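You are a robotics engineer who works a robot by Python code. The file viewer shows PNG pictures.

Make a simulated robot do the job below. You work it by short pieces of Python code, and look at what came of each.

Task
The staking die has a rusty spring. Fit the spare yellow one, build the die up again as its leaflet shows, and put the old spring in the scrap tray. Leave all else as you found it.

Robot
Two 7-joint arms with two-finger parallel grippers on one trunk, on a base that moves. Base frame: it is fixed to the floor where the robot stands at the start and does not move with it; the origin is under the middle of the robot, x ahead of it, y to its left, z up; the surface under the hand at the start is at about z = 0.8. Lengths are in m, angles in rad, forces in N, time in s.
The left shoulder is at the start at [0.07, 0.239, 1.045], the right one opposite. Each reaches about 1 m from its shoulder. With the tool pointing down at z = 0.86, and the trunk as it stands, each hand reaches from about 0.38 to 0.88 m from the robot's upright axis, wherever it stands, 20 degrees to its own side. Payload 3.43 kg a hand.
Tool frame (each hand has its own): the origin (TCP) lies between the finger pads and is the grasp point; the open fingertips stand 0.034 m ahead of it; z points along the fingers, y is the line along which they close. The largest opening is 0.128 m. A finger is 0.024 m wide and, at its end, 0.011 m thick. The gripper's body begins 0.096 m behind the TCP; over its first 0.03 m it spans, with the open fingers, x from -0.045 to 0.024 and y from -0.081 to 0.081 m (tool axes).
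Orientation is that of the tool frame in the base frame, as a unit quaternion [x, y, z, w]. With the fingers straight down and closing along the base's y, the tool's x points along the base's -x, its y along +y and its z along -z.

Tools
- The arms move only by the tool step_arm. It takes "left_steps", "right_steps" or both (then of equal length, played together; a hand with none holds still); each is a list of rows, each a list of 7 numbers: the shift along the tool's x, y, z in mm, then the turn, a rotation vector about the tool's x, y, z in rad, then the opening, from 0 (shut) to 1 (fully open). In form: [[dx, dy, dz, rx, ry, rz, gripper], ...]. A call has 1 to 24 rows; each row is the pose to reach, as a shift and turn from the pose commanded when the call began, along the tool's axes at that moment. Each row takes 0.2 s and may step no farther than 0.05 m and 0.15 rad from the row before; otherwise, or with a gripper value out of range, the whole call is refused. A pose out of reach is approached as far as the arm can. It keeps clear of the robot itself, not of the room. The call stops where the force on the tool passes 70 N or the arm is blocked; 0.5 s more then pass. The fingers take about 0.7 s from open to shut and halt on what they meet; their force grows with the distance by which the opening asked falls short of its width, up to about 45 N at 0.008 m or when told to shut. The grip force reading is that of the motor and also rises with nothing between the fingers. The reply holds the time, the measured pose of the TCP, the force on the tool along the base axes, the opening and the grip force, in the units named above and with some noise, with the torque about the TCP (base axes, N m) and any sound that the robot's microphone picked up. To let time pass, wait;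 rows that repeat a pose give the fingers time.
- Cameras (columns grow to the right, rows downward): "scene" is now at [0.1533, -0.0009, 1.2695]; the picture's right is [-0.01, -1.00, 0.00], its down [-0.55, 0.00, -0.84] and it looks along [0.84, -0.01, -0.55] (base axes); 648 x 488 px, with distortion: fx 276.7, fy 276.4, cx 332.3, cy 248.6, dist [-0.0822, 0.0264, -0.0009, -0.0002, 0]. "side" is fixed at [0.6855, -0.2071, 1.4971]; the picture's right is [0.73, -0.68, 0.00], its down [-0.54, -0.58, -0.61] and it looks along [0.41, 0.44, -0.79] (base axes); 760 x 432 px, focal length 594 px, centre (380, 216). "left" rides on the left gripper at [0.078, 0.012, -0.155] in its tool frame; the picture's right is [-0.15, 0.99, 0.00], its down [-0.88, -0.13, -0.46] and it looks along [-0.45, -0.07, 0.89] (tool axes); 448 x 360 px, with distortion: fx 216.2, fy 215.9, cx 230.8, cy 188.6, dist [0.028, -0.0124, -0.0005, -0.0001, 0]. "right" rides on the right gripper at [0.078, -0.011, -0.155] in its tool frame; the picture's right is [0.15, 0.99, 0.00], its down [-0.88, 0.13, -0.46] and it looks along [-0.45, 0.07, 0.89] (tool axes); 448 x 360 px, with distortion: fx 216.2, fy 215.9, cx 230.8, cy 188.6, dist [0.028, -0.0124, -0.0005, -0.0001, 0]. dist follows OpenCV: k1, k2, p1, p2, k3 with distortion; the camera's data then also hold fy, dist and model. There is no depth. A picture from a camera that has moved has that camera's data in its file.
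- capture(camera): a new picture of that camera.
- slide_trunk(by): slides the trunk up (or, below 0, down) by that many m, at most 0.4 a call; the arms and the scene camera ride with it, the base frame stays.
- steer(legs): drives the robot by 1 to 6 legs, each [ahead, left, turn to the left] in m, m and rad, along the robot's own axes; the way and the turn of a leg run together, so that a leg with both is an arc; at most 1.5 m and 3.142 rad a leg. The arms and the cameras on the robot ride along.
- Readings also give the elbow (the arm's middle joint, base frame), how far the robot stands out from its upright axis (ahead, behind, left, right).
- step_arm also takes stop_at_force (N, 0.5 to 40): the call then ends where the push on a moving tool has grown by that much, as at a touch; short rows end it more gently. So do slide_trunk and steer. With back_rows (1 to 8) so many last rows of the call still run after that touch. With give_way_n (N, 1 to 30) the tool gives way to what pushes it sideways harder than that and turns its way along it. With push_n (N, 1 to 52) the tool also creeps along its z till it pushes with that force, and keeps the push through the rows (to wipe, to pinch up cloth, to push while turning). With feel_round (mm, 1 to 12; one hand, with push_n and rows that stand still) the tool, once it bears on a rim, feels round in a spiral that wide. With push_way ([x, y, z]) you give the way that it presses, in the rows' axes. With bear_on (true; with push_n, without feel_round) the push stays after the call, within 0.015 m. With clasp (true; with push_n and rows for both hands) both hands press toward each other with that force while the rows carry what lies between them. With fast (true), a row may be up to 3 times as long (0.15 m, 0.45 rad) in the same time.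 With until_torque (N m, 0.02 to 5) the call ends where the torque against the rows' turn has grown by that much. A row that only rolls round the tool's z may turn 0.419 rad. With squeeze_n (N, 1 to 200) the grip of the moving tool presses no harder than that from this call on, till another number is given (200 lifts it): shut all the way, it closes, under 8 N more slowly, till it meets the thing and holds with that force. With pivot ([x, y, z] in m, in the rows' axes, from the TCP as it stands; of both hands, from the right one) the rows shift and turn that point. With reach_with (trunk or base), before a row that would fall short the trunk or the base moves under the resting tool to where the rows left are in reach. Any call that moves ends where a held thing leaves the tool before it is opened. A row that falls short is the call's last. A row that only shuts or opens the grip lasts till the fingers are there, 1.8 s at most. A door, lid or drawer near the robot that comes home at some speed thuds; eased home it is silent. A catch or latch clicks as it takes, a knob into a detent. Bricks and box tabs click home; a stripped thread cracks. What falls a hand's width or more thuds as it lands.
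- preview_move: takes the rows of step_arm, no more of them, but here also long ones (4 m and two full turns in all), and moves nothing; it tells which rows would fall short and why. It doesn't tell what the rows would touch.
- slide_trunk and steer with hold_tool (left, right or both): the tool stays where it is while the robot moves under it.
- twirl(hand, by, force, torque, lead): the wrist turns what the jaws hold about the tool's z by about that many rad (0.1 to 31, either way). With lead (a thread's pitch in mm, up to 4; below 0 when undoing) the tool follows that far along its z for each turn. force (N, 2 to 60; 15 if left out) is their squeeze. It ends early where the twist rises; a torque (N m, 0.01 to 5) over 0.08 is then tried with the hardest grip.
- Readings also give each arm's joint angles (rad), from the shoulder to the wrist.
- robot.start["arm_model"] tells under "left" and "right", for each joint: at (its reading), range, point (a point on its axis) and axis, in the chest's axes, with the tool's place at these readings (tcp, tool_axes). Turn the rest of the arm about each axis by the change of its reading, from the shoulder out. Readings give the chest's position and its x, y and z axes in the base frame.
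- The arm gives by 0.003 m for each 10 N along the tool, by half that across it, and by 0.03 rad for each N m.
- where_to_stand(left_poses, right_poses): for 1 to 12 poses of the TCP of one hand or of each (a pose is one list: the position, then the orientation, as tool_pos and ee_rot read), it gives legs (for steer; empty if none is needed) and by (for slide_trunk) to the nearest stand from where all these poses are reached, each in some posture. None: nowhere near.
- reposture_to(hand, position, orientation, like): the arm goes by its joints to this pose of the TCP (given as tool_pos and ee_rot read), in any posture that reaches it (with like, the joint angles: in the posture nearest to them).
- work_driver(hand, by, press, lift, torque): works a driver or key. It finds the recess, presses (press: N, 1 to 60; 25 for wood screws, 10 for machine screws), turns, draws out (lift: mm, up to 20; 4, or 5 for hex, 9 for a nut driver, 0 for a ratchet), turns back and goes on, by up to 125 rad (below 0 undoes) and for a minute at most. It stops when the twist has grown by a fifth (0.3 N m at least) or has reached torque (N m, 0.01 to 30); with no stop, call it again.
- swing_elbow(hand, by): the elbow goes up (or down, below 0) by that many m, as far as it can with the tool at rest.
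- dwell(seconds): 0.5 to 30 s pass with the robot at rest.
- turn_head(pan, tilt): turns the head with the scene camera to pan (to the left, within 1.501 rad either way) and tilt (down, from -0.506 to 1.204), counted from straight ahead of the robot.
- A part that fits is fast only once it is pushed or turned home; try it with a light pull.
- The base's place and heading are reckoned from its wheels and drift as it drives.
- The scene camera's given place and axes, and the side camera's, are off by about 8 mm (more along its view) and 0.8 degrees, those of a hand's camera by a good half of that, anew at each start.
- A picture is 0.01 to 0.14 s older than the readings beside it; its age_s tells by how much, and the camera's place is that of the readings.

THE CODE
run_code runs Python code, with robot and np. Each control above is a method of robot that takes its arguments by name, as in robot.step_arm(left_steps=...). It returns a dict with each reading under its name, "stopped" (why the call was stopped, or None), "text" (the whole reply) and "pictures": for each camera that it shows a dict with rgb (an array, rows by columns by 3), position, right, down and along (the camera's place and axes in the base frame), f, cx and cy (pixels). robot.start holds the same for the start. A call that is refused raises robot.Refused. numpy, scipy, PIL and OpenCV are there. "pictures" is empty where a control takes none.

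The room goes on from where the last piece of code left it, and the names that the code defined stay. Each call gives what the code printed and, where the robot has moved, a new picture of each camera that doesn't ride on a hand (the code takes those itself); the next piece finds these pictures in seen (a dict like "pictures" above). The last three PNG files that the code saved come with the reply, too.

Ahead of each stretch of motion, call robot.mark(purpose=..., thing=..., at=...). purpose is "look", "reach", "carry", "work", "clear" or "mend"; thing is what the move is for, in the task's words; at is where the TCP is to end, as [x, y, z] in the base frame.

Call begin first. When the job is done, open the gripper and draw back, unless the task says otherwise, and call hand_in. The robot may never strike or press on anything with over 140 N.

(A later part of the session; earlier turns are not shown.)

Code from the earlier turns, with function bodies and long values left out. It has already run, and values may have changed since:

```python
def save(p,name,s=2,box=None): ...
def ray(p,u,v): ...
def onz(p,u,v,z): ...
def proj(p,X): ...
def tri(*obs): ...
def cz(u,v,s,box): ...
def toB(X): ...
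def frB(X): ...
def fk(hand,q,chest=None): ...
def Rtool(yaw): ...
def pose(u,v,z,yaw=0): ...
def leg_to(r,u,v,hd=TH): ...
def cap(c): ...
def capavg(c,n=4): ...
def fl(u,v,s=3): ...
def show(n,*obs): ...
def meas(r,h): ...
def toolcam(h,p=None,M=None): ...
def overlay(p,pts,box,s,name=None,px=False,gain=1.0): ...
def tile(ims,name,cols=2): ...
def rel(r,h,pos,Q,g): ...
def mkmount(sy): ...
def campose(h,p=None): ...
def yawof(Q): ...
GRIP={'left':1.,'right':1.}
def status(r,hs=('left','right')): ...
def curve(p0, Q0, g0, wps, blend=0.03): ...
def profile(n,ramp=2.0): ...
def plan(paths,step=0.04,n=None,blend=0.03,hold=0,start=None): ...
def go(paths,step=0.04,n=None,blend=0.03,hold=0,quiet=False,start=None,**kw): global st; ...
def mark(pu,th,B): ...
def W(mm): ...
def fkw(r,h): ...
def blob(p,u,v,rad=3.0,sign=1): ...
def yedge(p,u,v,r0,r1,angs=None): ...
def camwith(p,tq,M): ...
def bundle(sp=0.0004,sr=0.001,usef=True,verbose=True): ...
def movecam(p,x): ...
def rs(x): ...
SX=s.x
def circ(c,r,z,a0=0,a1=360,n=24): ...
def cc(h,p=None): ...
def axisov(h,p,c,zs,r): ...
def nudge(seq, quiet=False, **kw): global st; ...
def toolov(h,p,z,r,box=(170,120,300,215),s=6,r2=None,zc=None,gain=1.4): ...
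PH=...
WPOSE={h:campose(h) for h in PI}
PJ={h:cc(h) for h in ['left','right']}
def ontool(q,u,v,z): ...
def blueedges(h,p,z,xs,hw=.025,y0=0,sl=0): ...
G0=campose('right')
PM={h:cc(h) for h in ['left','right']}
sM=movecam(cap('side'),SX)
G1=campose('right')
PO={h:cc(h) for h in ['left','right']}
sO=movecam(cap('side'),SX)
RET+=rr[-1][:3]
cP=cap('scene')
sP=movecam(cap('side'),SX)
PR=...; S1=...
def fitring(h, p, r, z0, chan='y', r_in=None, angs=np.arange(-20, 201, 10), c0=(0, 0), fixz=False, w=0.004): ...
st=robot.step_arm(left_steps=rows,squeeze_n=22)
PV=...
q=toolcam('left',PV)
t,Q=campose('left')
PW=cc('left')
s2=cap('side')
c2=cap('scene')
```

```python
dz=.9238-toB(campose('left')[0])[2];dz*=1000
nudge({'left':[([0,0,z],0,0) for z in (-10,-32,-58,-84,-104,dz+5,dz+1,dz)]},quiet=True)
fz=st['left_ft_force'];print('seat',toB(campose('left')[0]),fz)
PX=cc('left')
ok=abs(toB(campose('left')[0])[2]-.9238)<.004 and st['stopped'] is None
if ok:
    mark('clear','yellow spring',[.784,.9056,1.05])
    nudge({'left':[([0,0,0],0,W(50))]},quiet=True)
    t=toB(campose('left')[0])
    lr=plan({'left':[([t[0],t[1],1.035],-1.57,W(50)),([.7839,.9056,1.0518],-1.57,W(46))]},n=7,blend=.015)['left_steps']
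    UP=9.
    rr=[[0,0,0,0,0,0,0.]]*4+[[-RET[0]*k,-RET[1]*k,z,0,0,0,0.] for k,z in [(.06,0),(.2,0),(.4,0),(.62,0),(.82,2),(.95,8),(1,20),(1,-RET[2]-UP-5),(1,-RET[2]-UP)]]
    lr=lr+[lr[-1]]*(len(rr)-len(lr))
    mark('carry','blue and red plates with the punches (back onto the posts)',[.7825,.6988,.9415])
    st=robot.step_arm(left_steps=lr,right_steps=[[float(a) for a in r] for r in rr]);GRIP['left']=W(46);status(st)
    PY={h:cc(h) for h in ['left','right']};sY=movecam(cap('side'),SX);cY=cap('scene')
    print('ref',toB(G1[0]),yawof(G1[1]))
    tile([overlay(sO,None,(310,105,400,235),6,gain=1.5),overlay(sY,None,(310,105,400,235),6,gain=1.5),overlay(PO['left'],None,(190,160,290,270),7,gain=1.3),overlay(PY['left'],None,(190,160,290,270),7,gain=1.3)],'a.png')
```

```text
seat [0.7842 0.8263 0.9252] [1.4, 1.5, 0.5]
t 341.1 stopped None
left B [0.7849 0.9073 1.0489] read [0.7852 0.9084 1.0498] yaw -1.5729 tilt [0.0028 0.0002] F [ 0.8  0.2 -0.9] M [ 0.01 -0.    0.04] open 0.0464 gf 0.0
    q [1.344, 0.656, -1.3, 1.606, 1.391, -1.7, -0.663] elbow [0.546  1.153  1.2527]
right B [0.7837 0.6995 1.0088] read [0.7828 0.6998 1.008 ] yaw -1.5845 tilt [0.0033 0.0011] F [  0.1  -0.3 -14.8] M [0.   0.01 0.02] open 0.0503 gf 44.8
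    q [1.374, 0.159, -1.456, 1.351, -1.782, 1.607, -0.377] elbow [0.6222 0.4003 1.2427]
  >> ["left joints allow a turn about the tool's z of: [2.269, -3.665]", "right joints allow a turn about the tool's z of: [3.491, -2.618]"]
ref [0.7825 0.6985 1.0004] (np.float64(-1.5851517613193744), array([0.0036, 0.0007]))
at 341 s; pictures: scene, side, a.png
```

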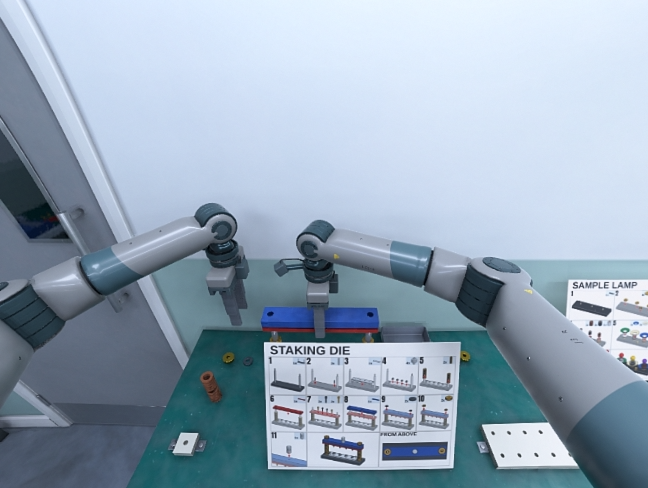

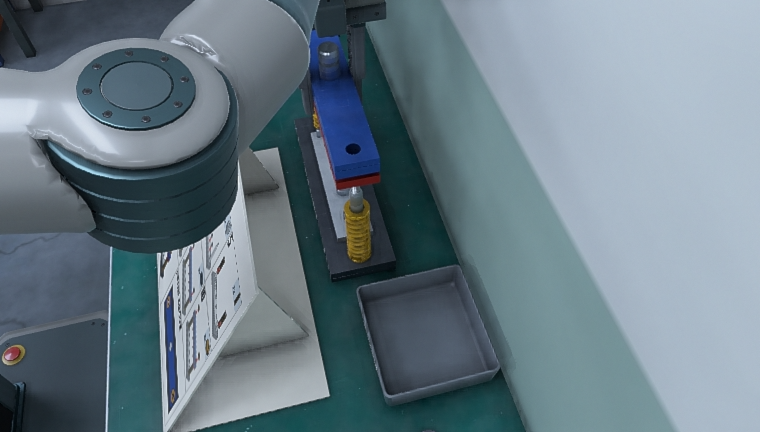

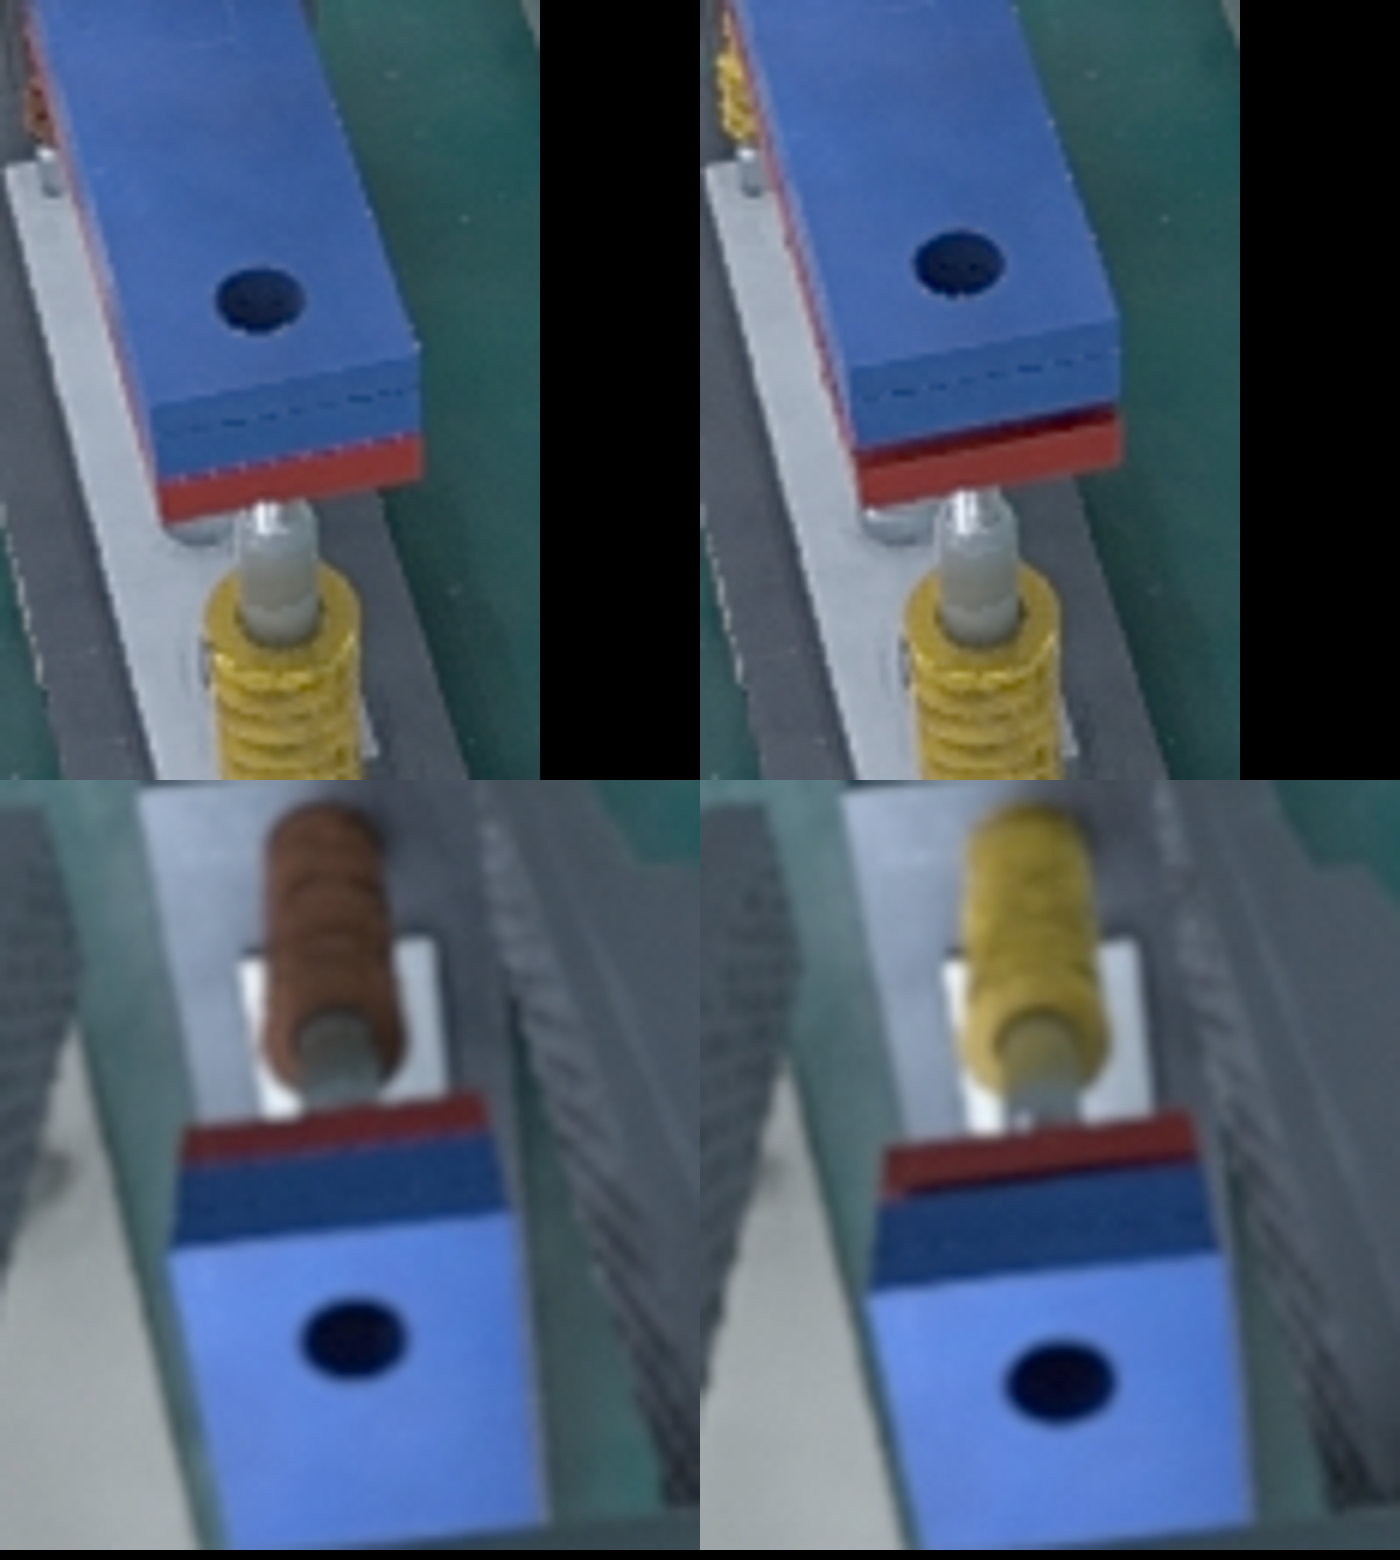

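```python
nudge({'right':[([-.4,-.4,-z],0,0) for z in list(range(4,68,5))+[67,69]]},stop_at_force=22)
PZ={h:cc(h) for h in ['left','right']};sZ=movecam(cap('side'),SX)
print('ref',toB(G0[0]),yawof(G0[1]))
tile([overlay(sM,None,(320,155,400,245),8,gain=1.5),overlay(sZ,None,(320,155,400,245),8,gain=1.5),overlay(PM['left'],None,(200,160,280,245),8,gain=1.3),overlay(PZ['left'],None,(200,160,280,245),8,gain=1.3)],'a.png')
```

```text
t 344.4 stopped None
right B [0.7831 0.6987 0.9461] read [0.7828 0.6987 0.9458] yaw -1.5841 tilt [0.0002 0.002 ] F [ 2.3 -1.   1. ] M [-0.04 -0.03  0.02] open 0.0503 gf 45.3
    q [1.297, 0.148, -1.503, 1.302, -1.843, 1.524, -0.403] elbow [0.6079 0.4035 1.2084]
  >> ["right joints allow a turn about the tool's z of: [3.84, -2.618]"]
ref [0.7819 0.6977 0.941 ] (np.float64(-1.5847835781994233), array([0.0015, 0.0015]))
at 344 s; pictures: scene, side, a.png
```

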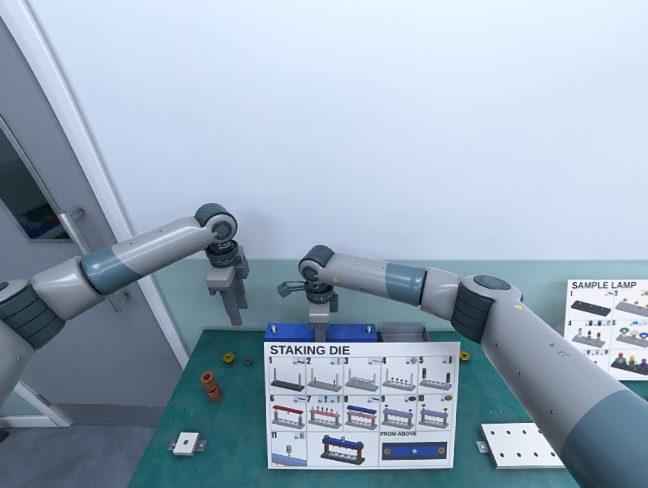

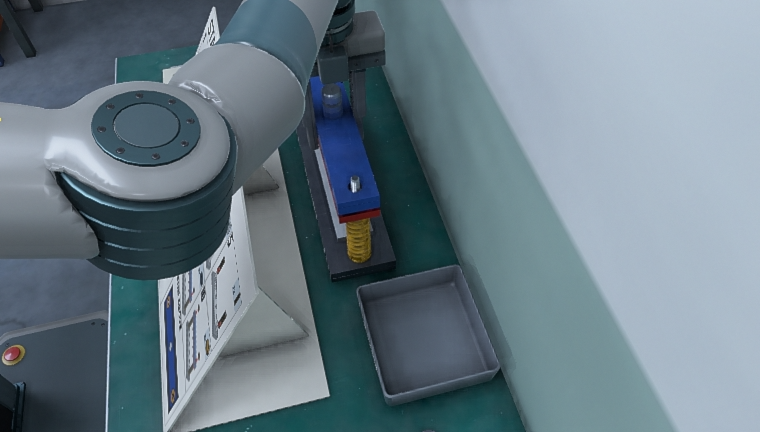

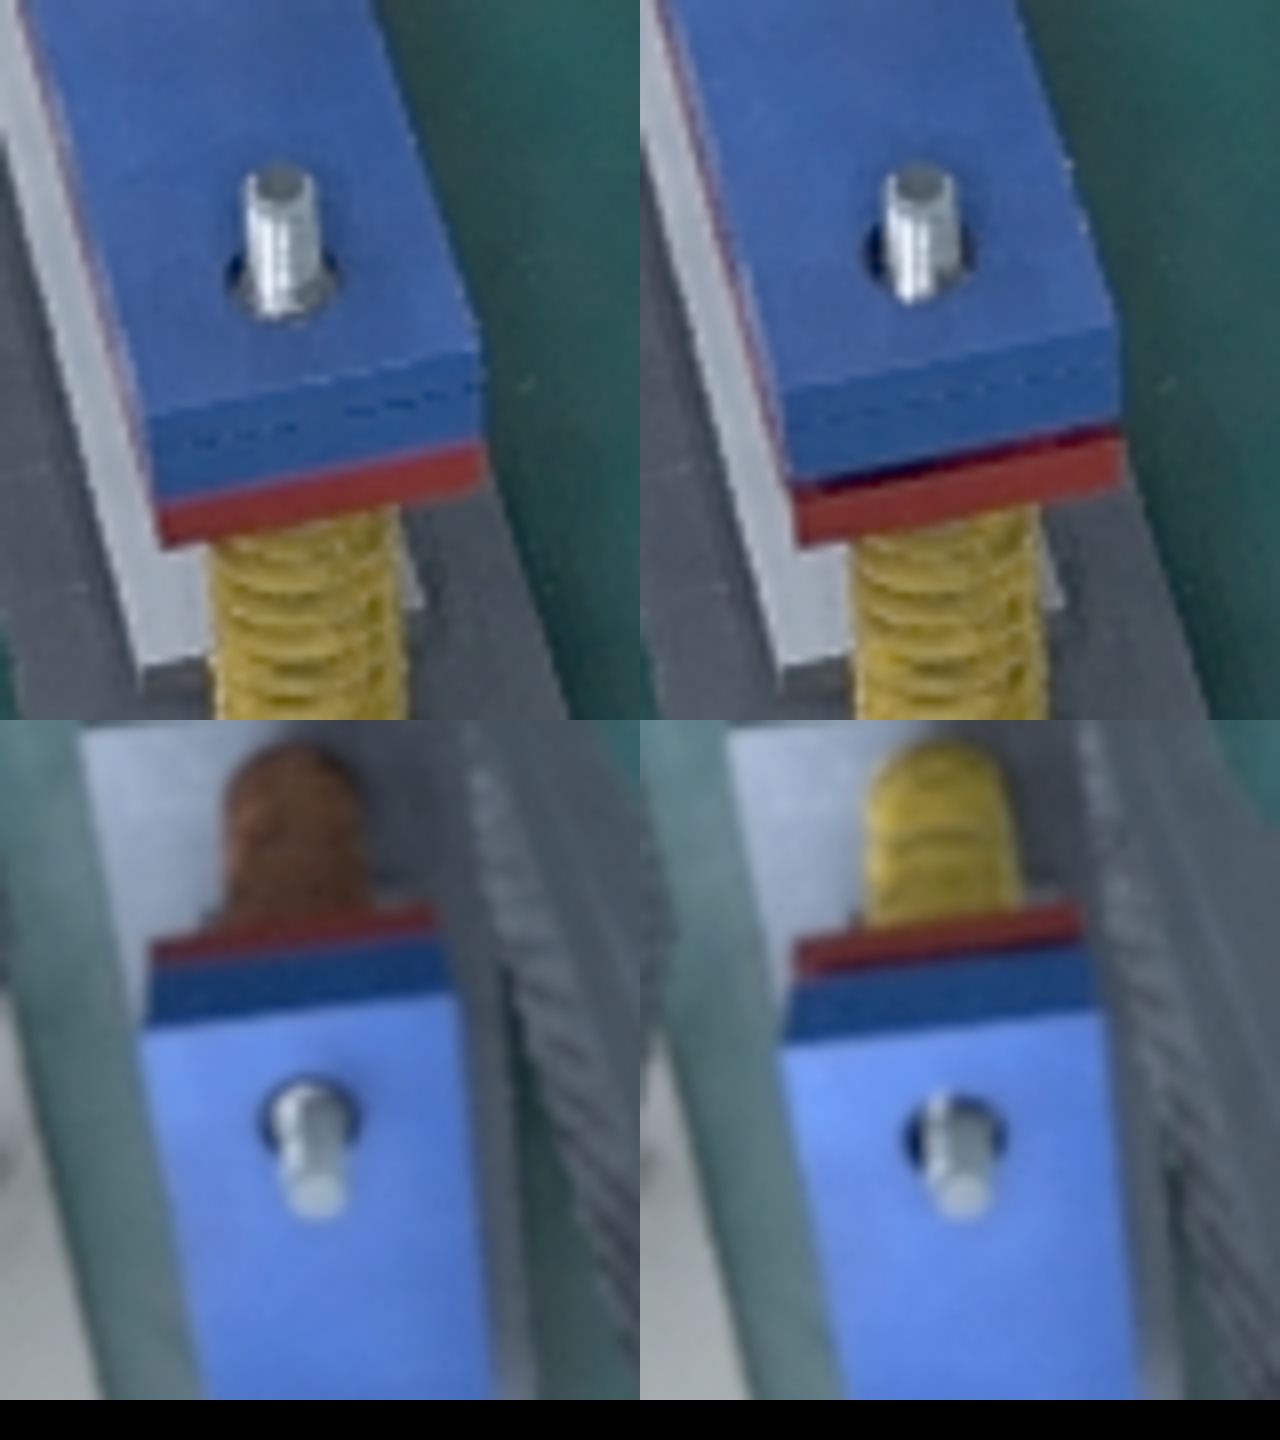

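```python
nudge({'right':[([0,0,0],0,0),([0,0,0],0,0)]},squeeze_n=4)
s1=movecam(cap('side'),SX)
mark('clear','blue and red plates',[.7825,.6988,1.06])
nudge({'right':[([0,0,0],0,W(70))]})
PZ={h:cc(h) for h in ['left','right']};sZ=movecam(cap('side'),SX)
tile([overlay(sM,None,(320,155,400,245),7,gain=1.5),overlay(s1,None,(320,155,400,245),7,gain=1.5),overlay(sZ,None,(320,155,400,245),7,gain=1.5),overlay(PM['left'],None,(200,160,280,245),7,gain=1.3),overlay(PZ['left'],None,(200,160,280,245),7,gain=1.3),overlay(PZ['right'],None,(170,140,290,260),4.6,gain=1.3)],'a.png',3)
```

```text
t 345.2 stopped None
right B [0.7828 0.698  0.9434] read [0.7825 0.6993 0.9426] yaw -1.5858 tilt [0.001  0.0031] F [ 2.8 -2.3 -2.1] M [ 0.05 -0.05 -0.01] open 0.0503 gf 5.2
    q [1.293, 0.148, -1.504, 1.299, -1.847, 1.52, -0.405] elbow [0.6075 0.4029 1.2078]
  >> ["right joints allow a turn about the tool's z of: [3.84, -2.618]"]
t 346.8 stopped None
right B [0.7818 0.6981 0.9431] read [0.7827 0.6996 0.9423] yaw -1.5850 tilt [0.002  0.0048] F [0.8 0.1 0.3] M [-0.01  0.02 -0.05] open 0.0699 gf 0.1
    q [1.295, 0.147, -1.506, 1.293, -1.845, 1.52, -0.408] elbow [0.6105 0.4073 1.2052]
  >> ["right joints allow a turn about the tool's z of: [3.84, -2.618]"]
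at 347 s; pictures: scene, side, a.png
```

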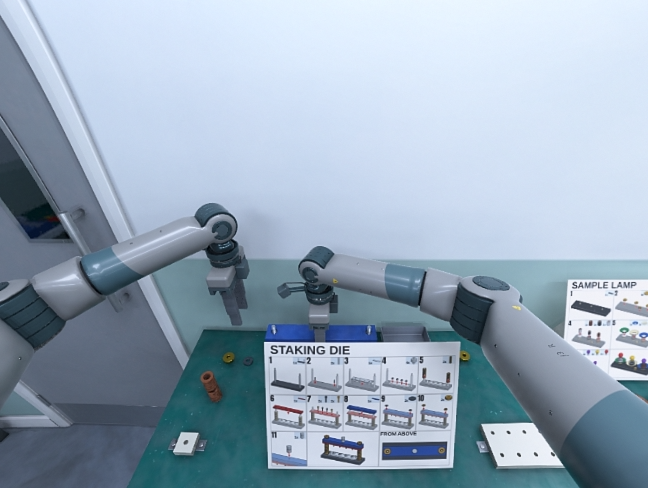

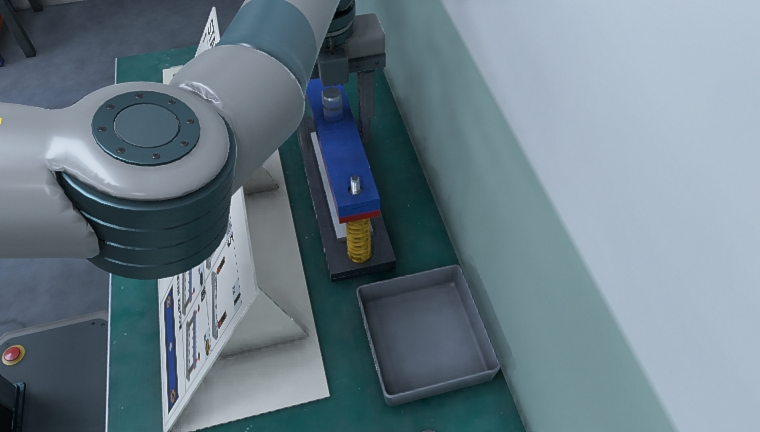

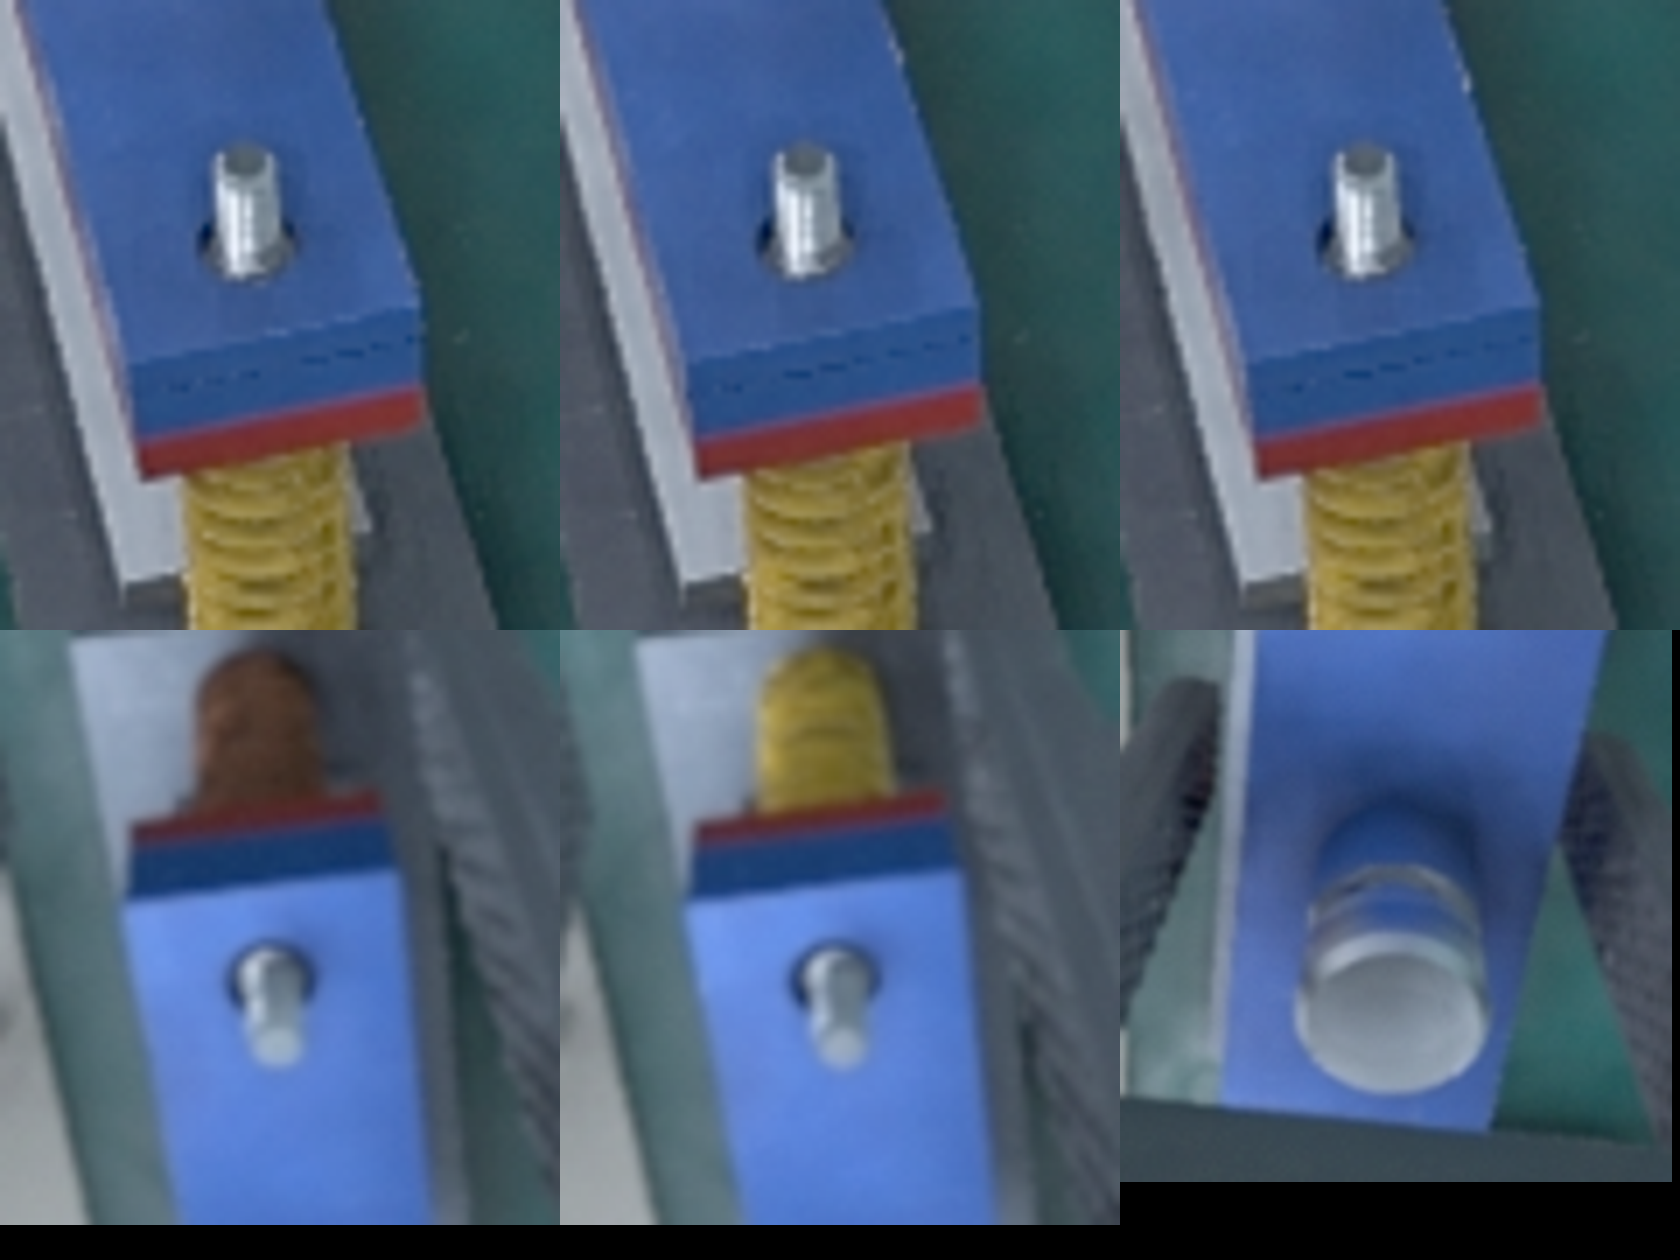

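```python
wl=toB(WPOSE['left'][0]);wr=toB(WPOSE['right'][0]);print(wl,wr)
mark('reach','the two washers',[wl[0],wl[1],.834])
t=toB(campose('right')[0])
go({'left':[([wl[0],wl[1],1.0],-1.57,W(44)),([wl[0],wl[1],.856],-1.57,W(44))],'right':[([t[0],t[1],1.05],-1.58,W(70)),([wr[0],wr[1]+.02,1.04],-1.57,W(46)),([wr[0],wr[1],.96],-1.57,W(44)),([wr[0],wr[1],.856],-1.57,W(44))]},step=.045,blend=.03)
Q1={h:cc(h) for h in ['left','right']}
for h in Q1:
    z=toB(campose(h)[0])[2]-(.834-.0265)
    print(h,z,fitring(h,Q1[h],.015,z,chan='r',angs=np.arange(0,360,12),fixz=True,w=.005),'ref',fitring(h,PJ[h],.015,.0265,chan='r',angs=np.arange(0,360,12),fixz=True,w=.003))
tile([toolov(h,Q1[h],toB(campose(h)[0])[2]-(.834-.0265),.015) for h in Q1],'a.png')
```

```text
[0.7957 0.9283 0.8348] [0.7977 0.3109 0.8344]
t 351.5 stopped None
left B [0.7959 0.9298 0.8561] read [0.797  0.9299 0.855 ] yaw -1.5746 tilt [ 0.003  -0.0063] F [-0.3 -0.3  0. ] M [0.02 0.02 0.  ] open 0.0446 gf 0.2
    q [1.105, 0.604, -1.389, 1.361, 1.211, -1.408, -0.822] elbow [0.5282 1.1303 1.1573]
right B [0.7962 0.3116 0.85  ] read [0.7973 0.3123 0.8511] yaw -1.5726 tilt [ 0.0024 -0.0031] F [ 0.4  0.  -1.1] M [-0.03 -0.01  0.  ] open 0.0442 gf 0.1
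    q [1.133, 0.757, -1.452, 1.302, -1.831, 1.307, -1.004] elbow [0.5052 0.1642 1.1838]
  >> ["left joints allow a turn about the tool's z of: [2.094, -4.887]", "right joints allow a turn about the tool's z of: [4.538, -1.92]"]
left 0.048632380934476194 (array([-1.42, -0.9 , 48.63]), 1.46) ref (array([ 0.81,  0.97, 26.5 ]), 1.45)
right 0.042517964339926384 (array([ 1.25,  0.56, 42.52]), 0.61) ref (array([ 0.65, -0.09, 26.5 ]), 0.99)
at 351 s; pictures: scene, side, a.png
```

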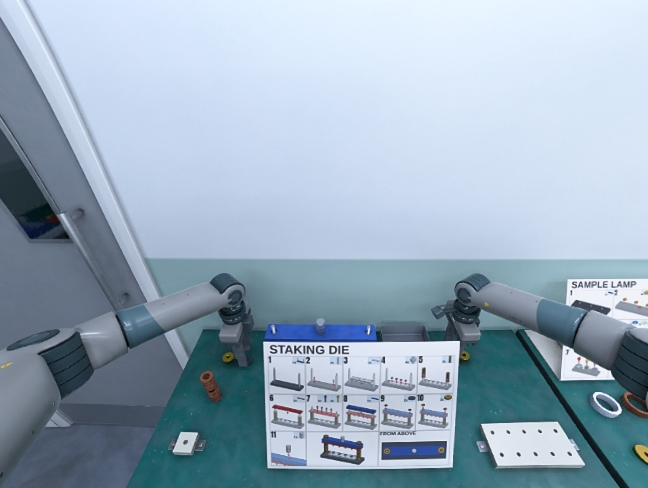

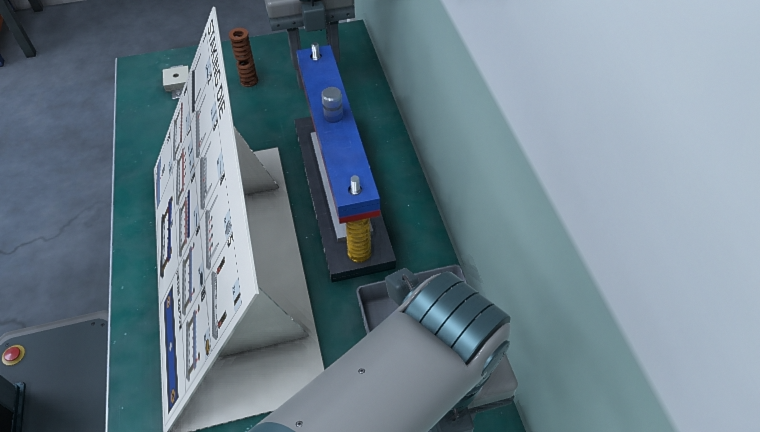

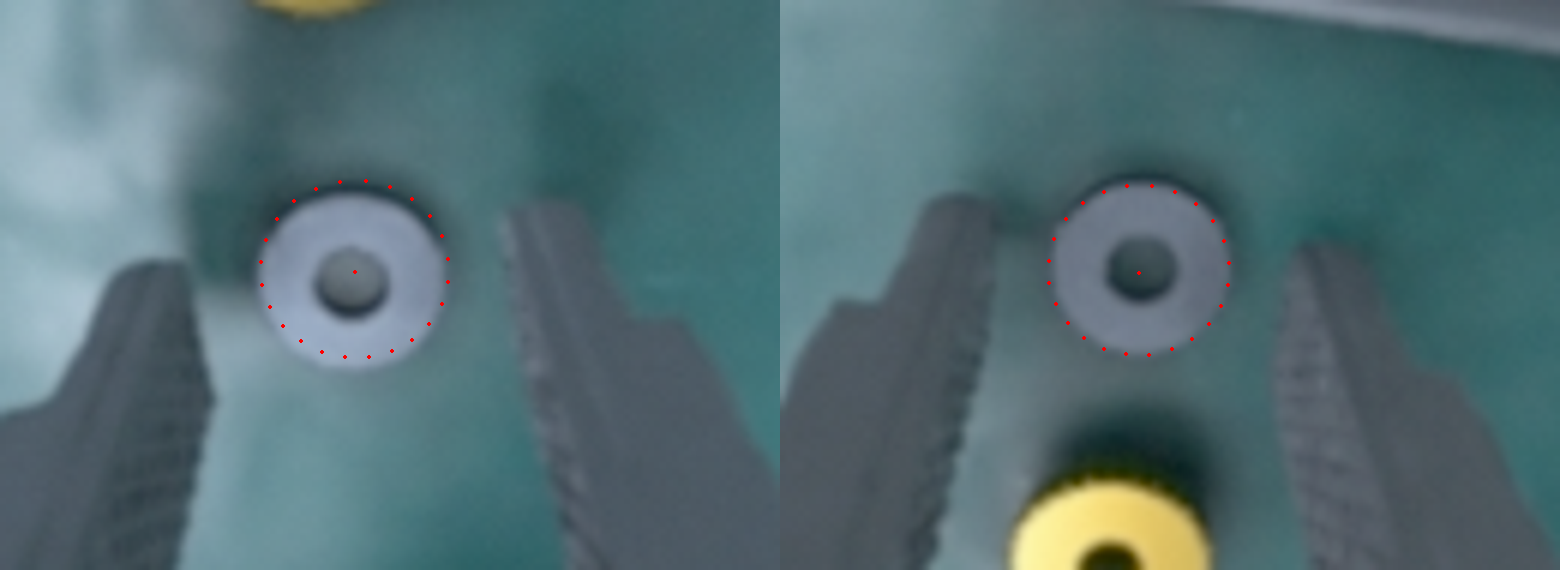

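```python
nudge({'left':[([-.4*k,-1.6*k,-z],0,W(42)) for k,z in [(.4,3),(.8,8),(1,13),(1,17),(1,20),(1,22),(1,23.5),(1,25)]],'right':[([.3*k,.6*k,-z],0,W(42)) for k,z in [(.4,2),(.8,5),(1,8.5),(1,12),(1,14.7),(1,16.7),(1,18.2),(1,19.7)]]},stop_at_force=3)
Q2={h:cc(h) for h in ['left','right']}
tile([toolov(h,Q2[h],.0265,.015) for h in Q1]+[toolov(h,PJ[h],.0265,.015) for h in Q1],'a.png')
```

```text
t 353.6 stopped stopped in row 8 (right hand): the force on the tool changed by as much as was asked; the commanded pose now lies on the row's line, as far along as the tool got
left B [0.7956 0.926  0.8351] read [0.7963 0.928  0.8346] yaw -1.5728 tilt [ 0.0015 -0.0046] F [-0.3 -0.1  0.2] M [-0.01 -0.03  0.02] open 0.0424 gf 0.1
    q [1.079, 0.585, -1.395, 1.325, 1.194, -1.377, -0.834] elbow [0.5286 1.1249 1.1478]
right B [0.7969 0.3121 0.8354] read [0.7979 0.3127 0.8348] yaw -1.5738 tilt [ 0.001  -0.0052] F [-0.4  0.3  1. ] M [-0.02  0.02 -0.01] open 0.0424 gf 0.1
    q [1.112, 0.742, -1.456, 1.274, -1.84, 1.279, -1.014] elbow [0.5032 0.1704 1.1776]
  >> ["left joints allow a turn about the tool's z of: [2.094, -4.887]", "right joints allow a turn about the tool's z of: [4.189, -1.92]", "stopped in row 8 (right hand): the force on the tool changed by as much as was asked; the commanded pose now lies on the row's line, as far along as the tool got"]
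at 354 s; pictures: scene, side, a.png
```

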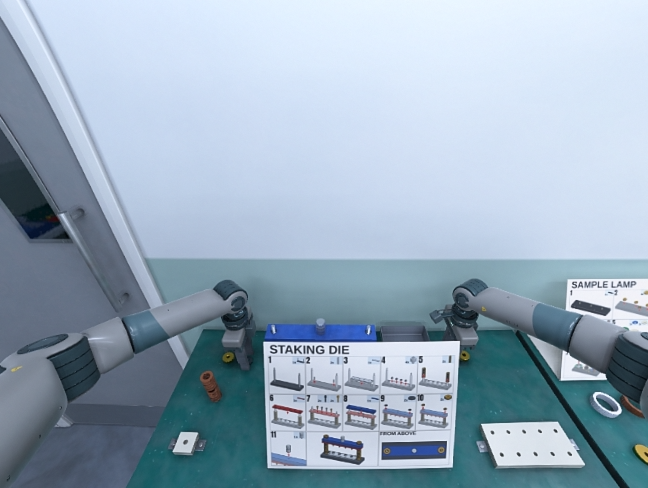

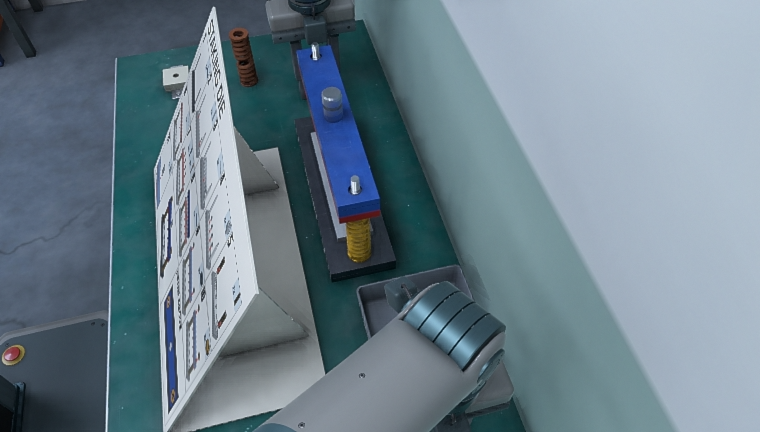

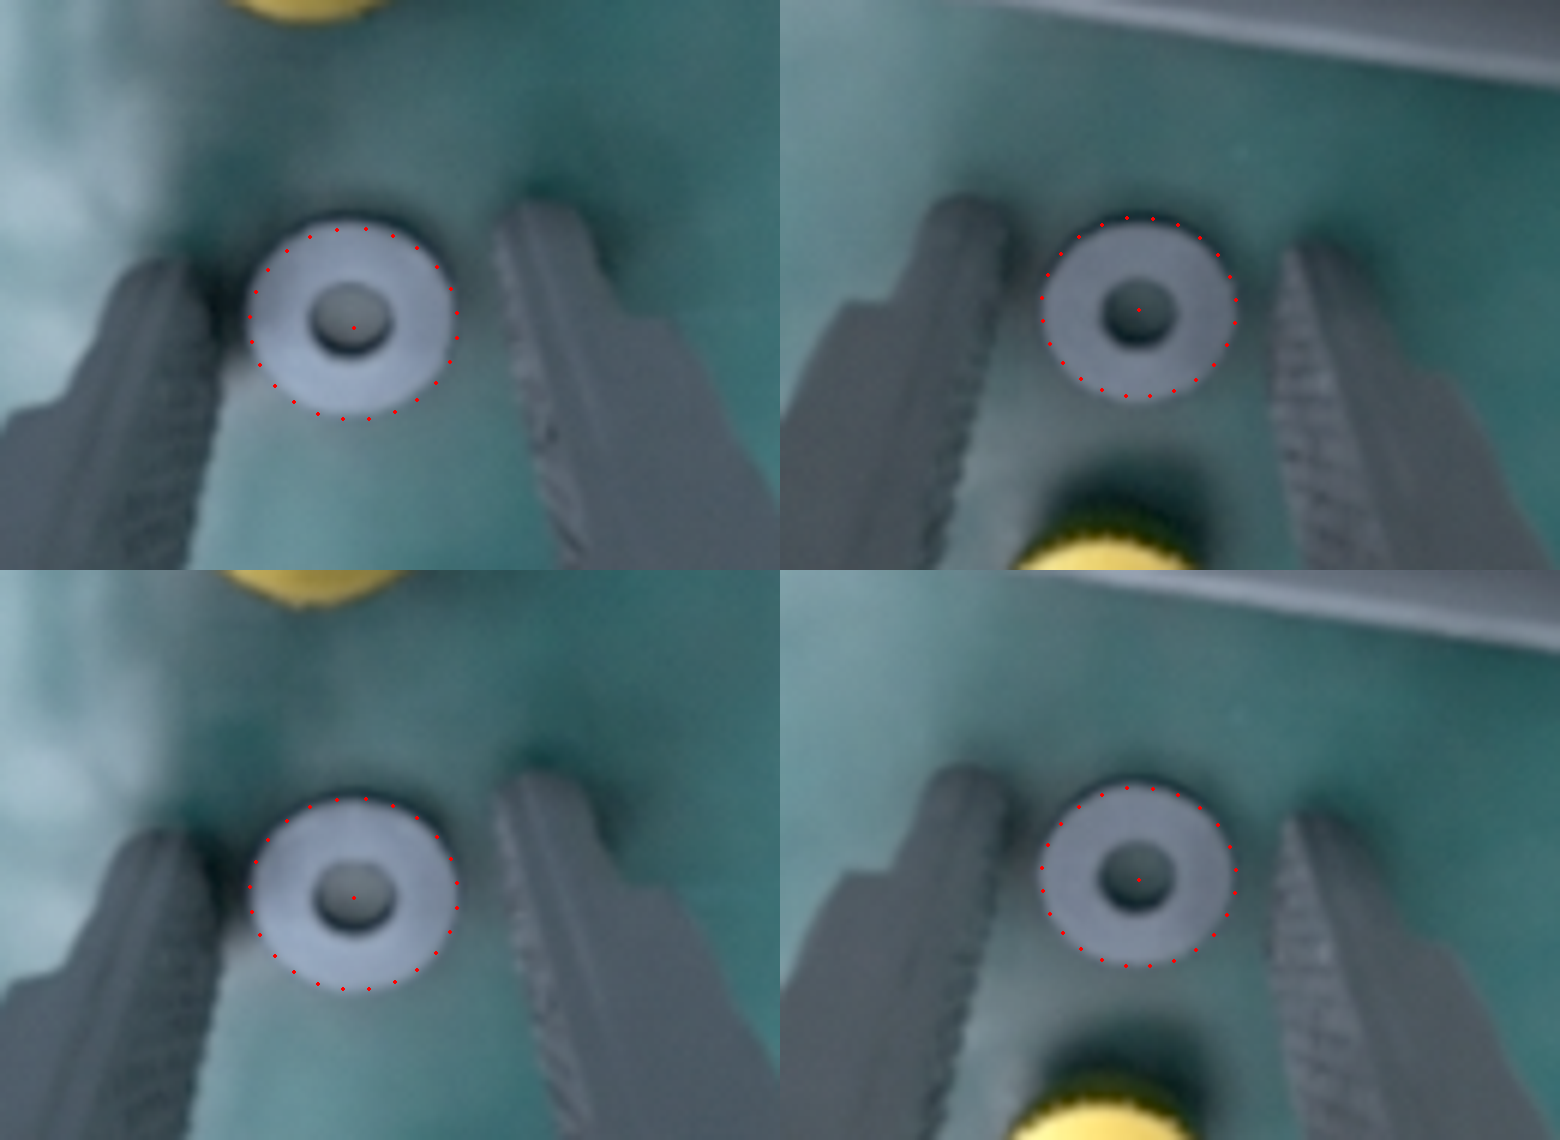

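```python
nudge({'left':[([0,.5,-.7],0,W(36)),([0,.5,-.7],0,0)],'right':[([0,0,0],0,W(36)),([0,0,0],0,0)]},squeeze_n=20)
if all(.026<st[h+'_opening']<.032 for h in Q1):
    mark('carry','the two washers (onto the studs)',[.7848,.827,.990])
    a=toB(campose('left')[0]);b_=toB(campose('right')[0])
    go({'left':[([a[0],a[1],1.04],-1.57,0),([.7848,.8265,1.045],-1.57),([.7848,.8265,1.017],-1.57)],'right':[([b_[0],b_[1],1.04],-1.57,0),([.7815,.572,1.045],-1.57),([.7815,.572,1.017],-1.57)]},step=.04,blend=.022)
    Q3={h:cc(h) for h in ['left','right']}
    def studov(h,p,c,box=(185,125,275,205),s=9):
        return overlay(p,circ(c,.004,.979,n=13)+circ(c,.00875,.9595,n=19),box,s,gain=1.5)
    tile([studov('left',Q3['left'],[.7846,.827]),studov('right',Q3['right'],[.7815,.5712]),studov('left',PH['left'],[.7846,.827]),studov('right',PH['right'],[.7815,.5712])],'a.png')
```

```text
t 354.9 stopped None
left B [0.7944 0.9281 0.8347] read [0.7958 0.929  0.8355] yaw -1.5742 tilt [ 0.0037 -0.0068] F [ 0.3  0.3 -0.4] M [0.   0.01 0.01] open 0.0292 gf 16.8
    q [1.079, 0.588, -1.393, 1.33, 1.192, -1.379, -0.833] elbow [0.5303 1.1266 1.1486]
right B [0.798  0.3127 0.8341] read [0.7983 0.3126 0.8348] yaw -1.5734 tilt [ 0.0017 -0.0055] F [-1.2  1.   0.9] M [-0.02 -0.01  0.  ] open 0.0293 gf 17.1
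    q [1.114, 0.74, -1.456, 1.271, -1.838, 1.281, -1.018] elbow [0.5026 0.1693 1.1744]
  >> ["left joints allow a turn about the tool's z of: [2.094, -4.887]", "right joints allow a turn about the tool's z of: [4.189, -1.92]"]
t 358.3 stopped None
left B [0.7866 0.8267 1.0168] read [0.7866 0.8284 1.0163] yaw -1.5629 tilt [-0.0008  0.001 ] F [-0.9  0.3 -1.4] M [-0.01 -0.02  0.03] open 0.0292 gf 16.4
    q [1.292, 0.503, -1.309, 1.557, 1.319, -1.682, -0.56] elbow [0.5755 1.095  1.225 ]
right B [0.7795 0.5733 1.016 ] read [0.7792 0.5727 1.0164] yaw -1.5659 tilt [-0.0017 -0.0031] F [-0.2 -0.  -0.7] M [-0.05  0.02  0.01] open 0.0293 gf 17.6
    q [1.353, 0.429, -1.41, 1.552, -1.775, 1.628, -0.473] elbow [0.5953 0.2863 1.2438]
  >> ["left joints allow a turn about the tool's z of: [2.443, -3.665]", "right joints allow a turn about the tool's z of: [3.665, -2.443]"]
at 358 s; pictures: scene, side, a.png
```

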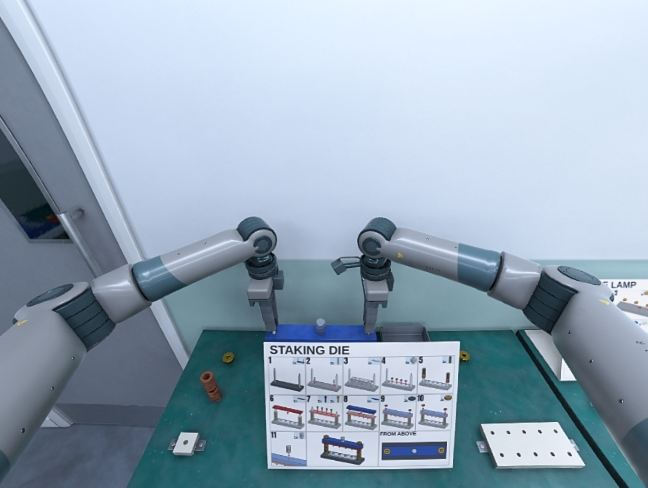

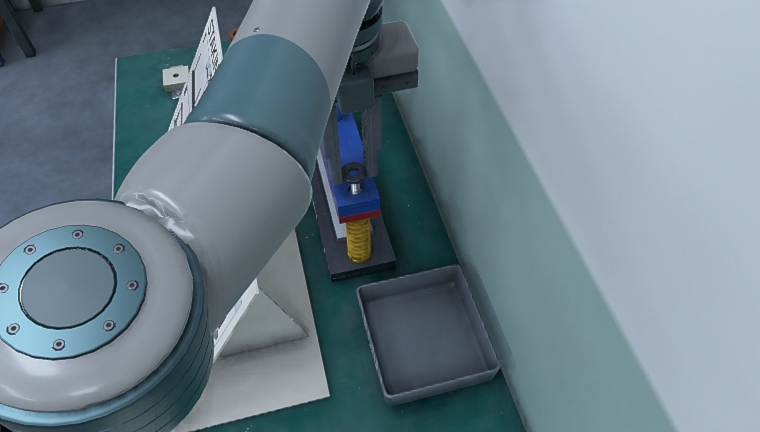

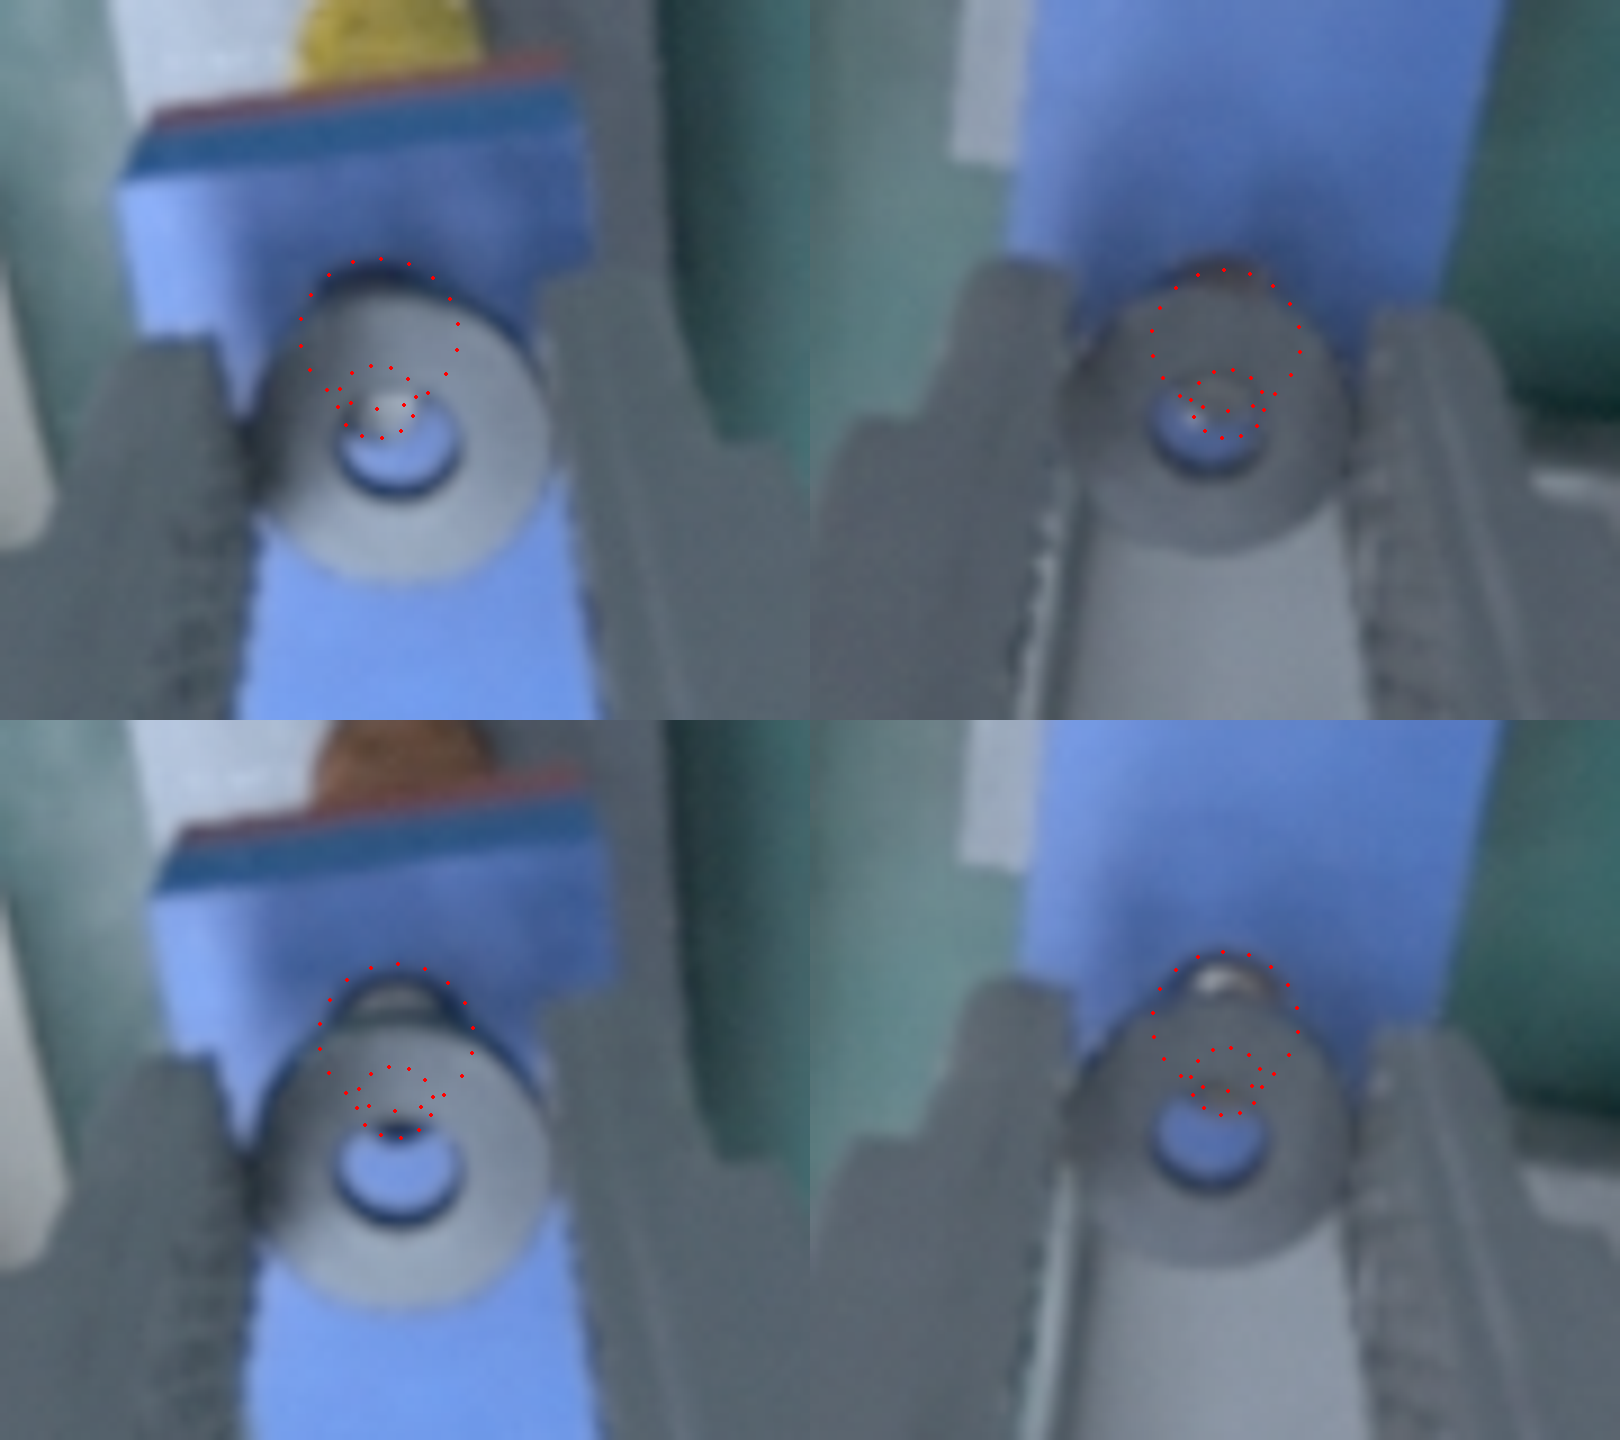

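```python
o=(185,125);COR={}
for h,hc,sc_,ph in [('left',(398,440),(384,403),(385,263)),('right',(400,425),(413,398),(412,259))]:
    q=toolcam(h,Q3[h]);t,Q=campose(h);z=toB(t)[2]
    w=ontool(q,*cz(*hc,9,o),.0265);s_=ontool(q,*cz(*sc_,9,o),z-.979);p_=ontool(q,*cz(*ph,9,o),z-.9595)-[.00875,0,0]
    print(h,'washer',w*1000,'stud',s_*1000,'plate hole',p_*1000)
    COR[h]=toB(Q.apply([*((s_[:2]*.6+p_[:2]*.4)-w[:2]),0]))*1000;print(COR[h])
sQ=movecam(cap('side'),SX);overlay(sQ,None,(330,150,385,210),14,'a.png',gain=1.6)
```

```text
left washer [ 0.6754  0.2836 26.5   ] stud [ 0.1343 -1.3097 37.7546] plate hole [-0.3566 -0.152  57.2546]
[-1.1244 -0.7464 -0.0002]
right washer [-0.5002 -0.3164 26.5   ] stud [-1.549   1.2573 36.9628] plate hole [-1.147  -0.0541 56.4628]
[ 1.0534 -0.8829 -0.0009]
at 358 s; pictures: a.png
```

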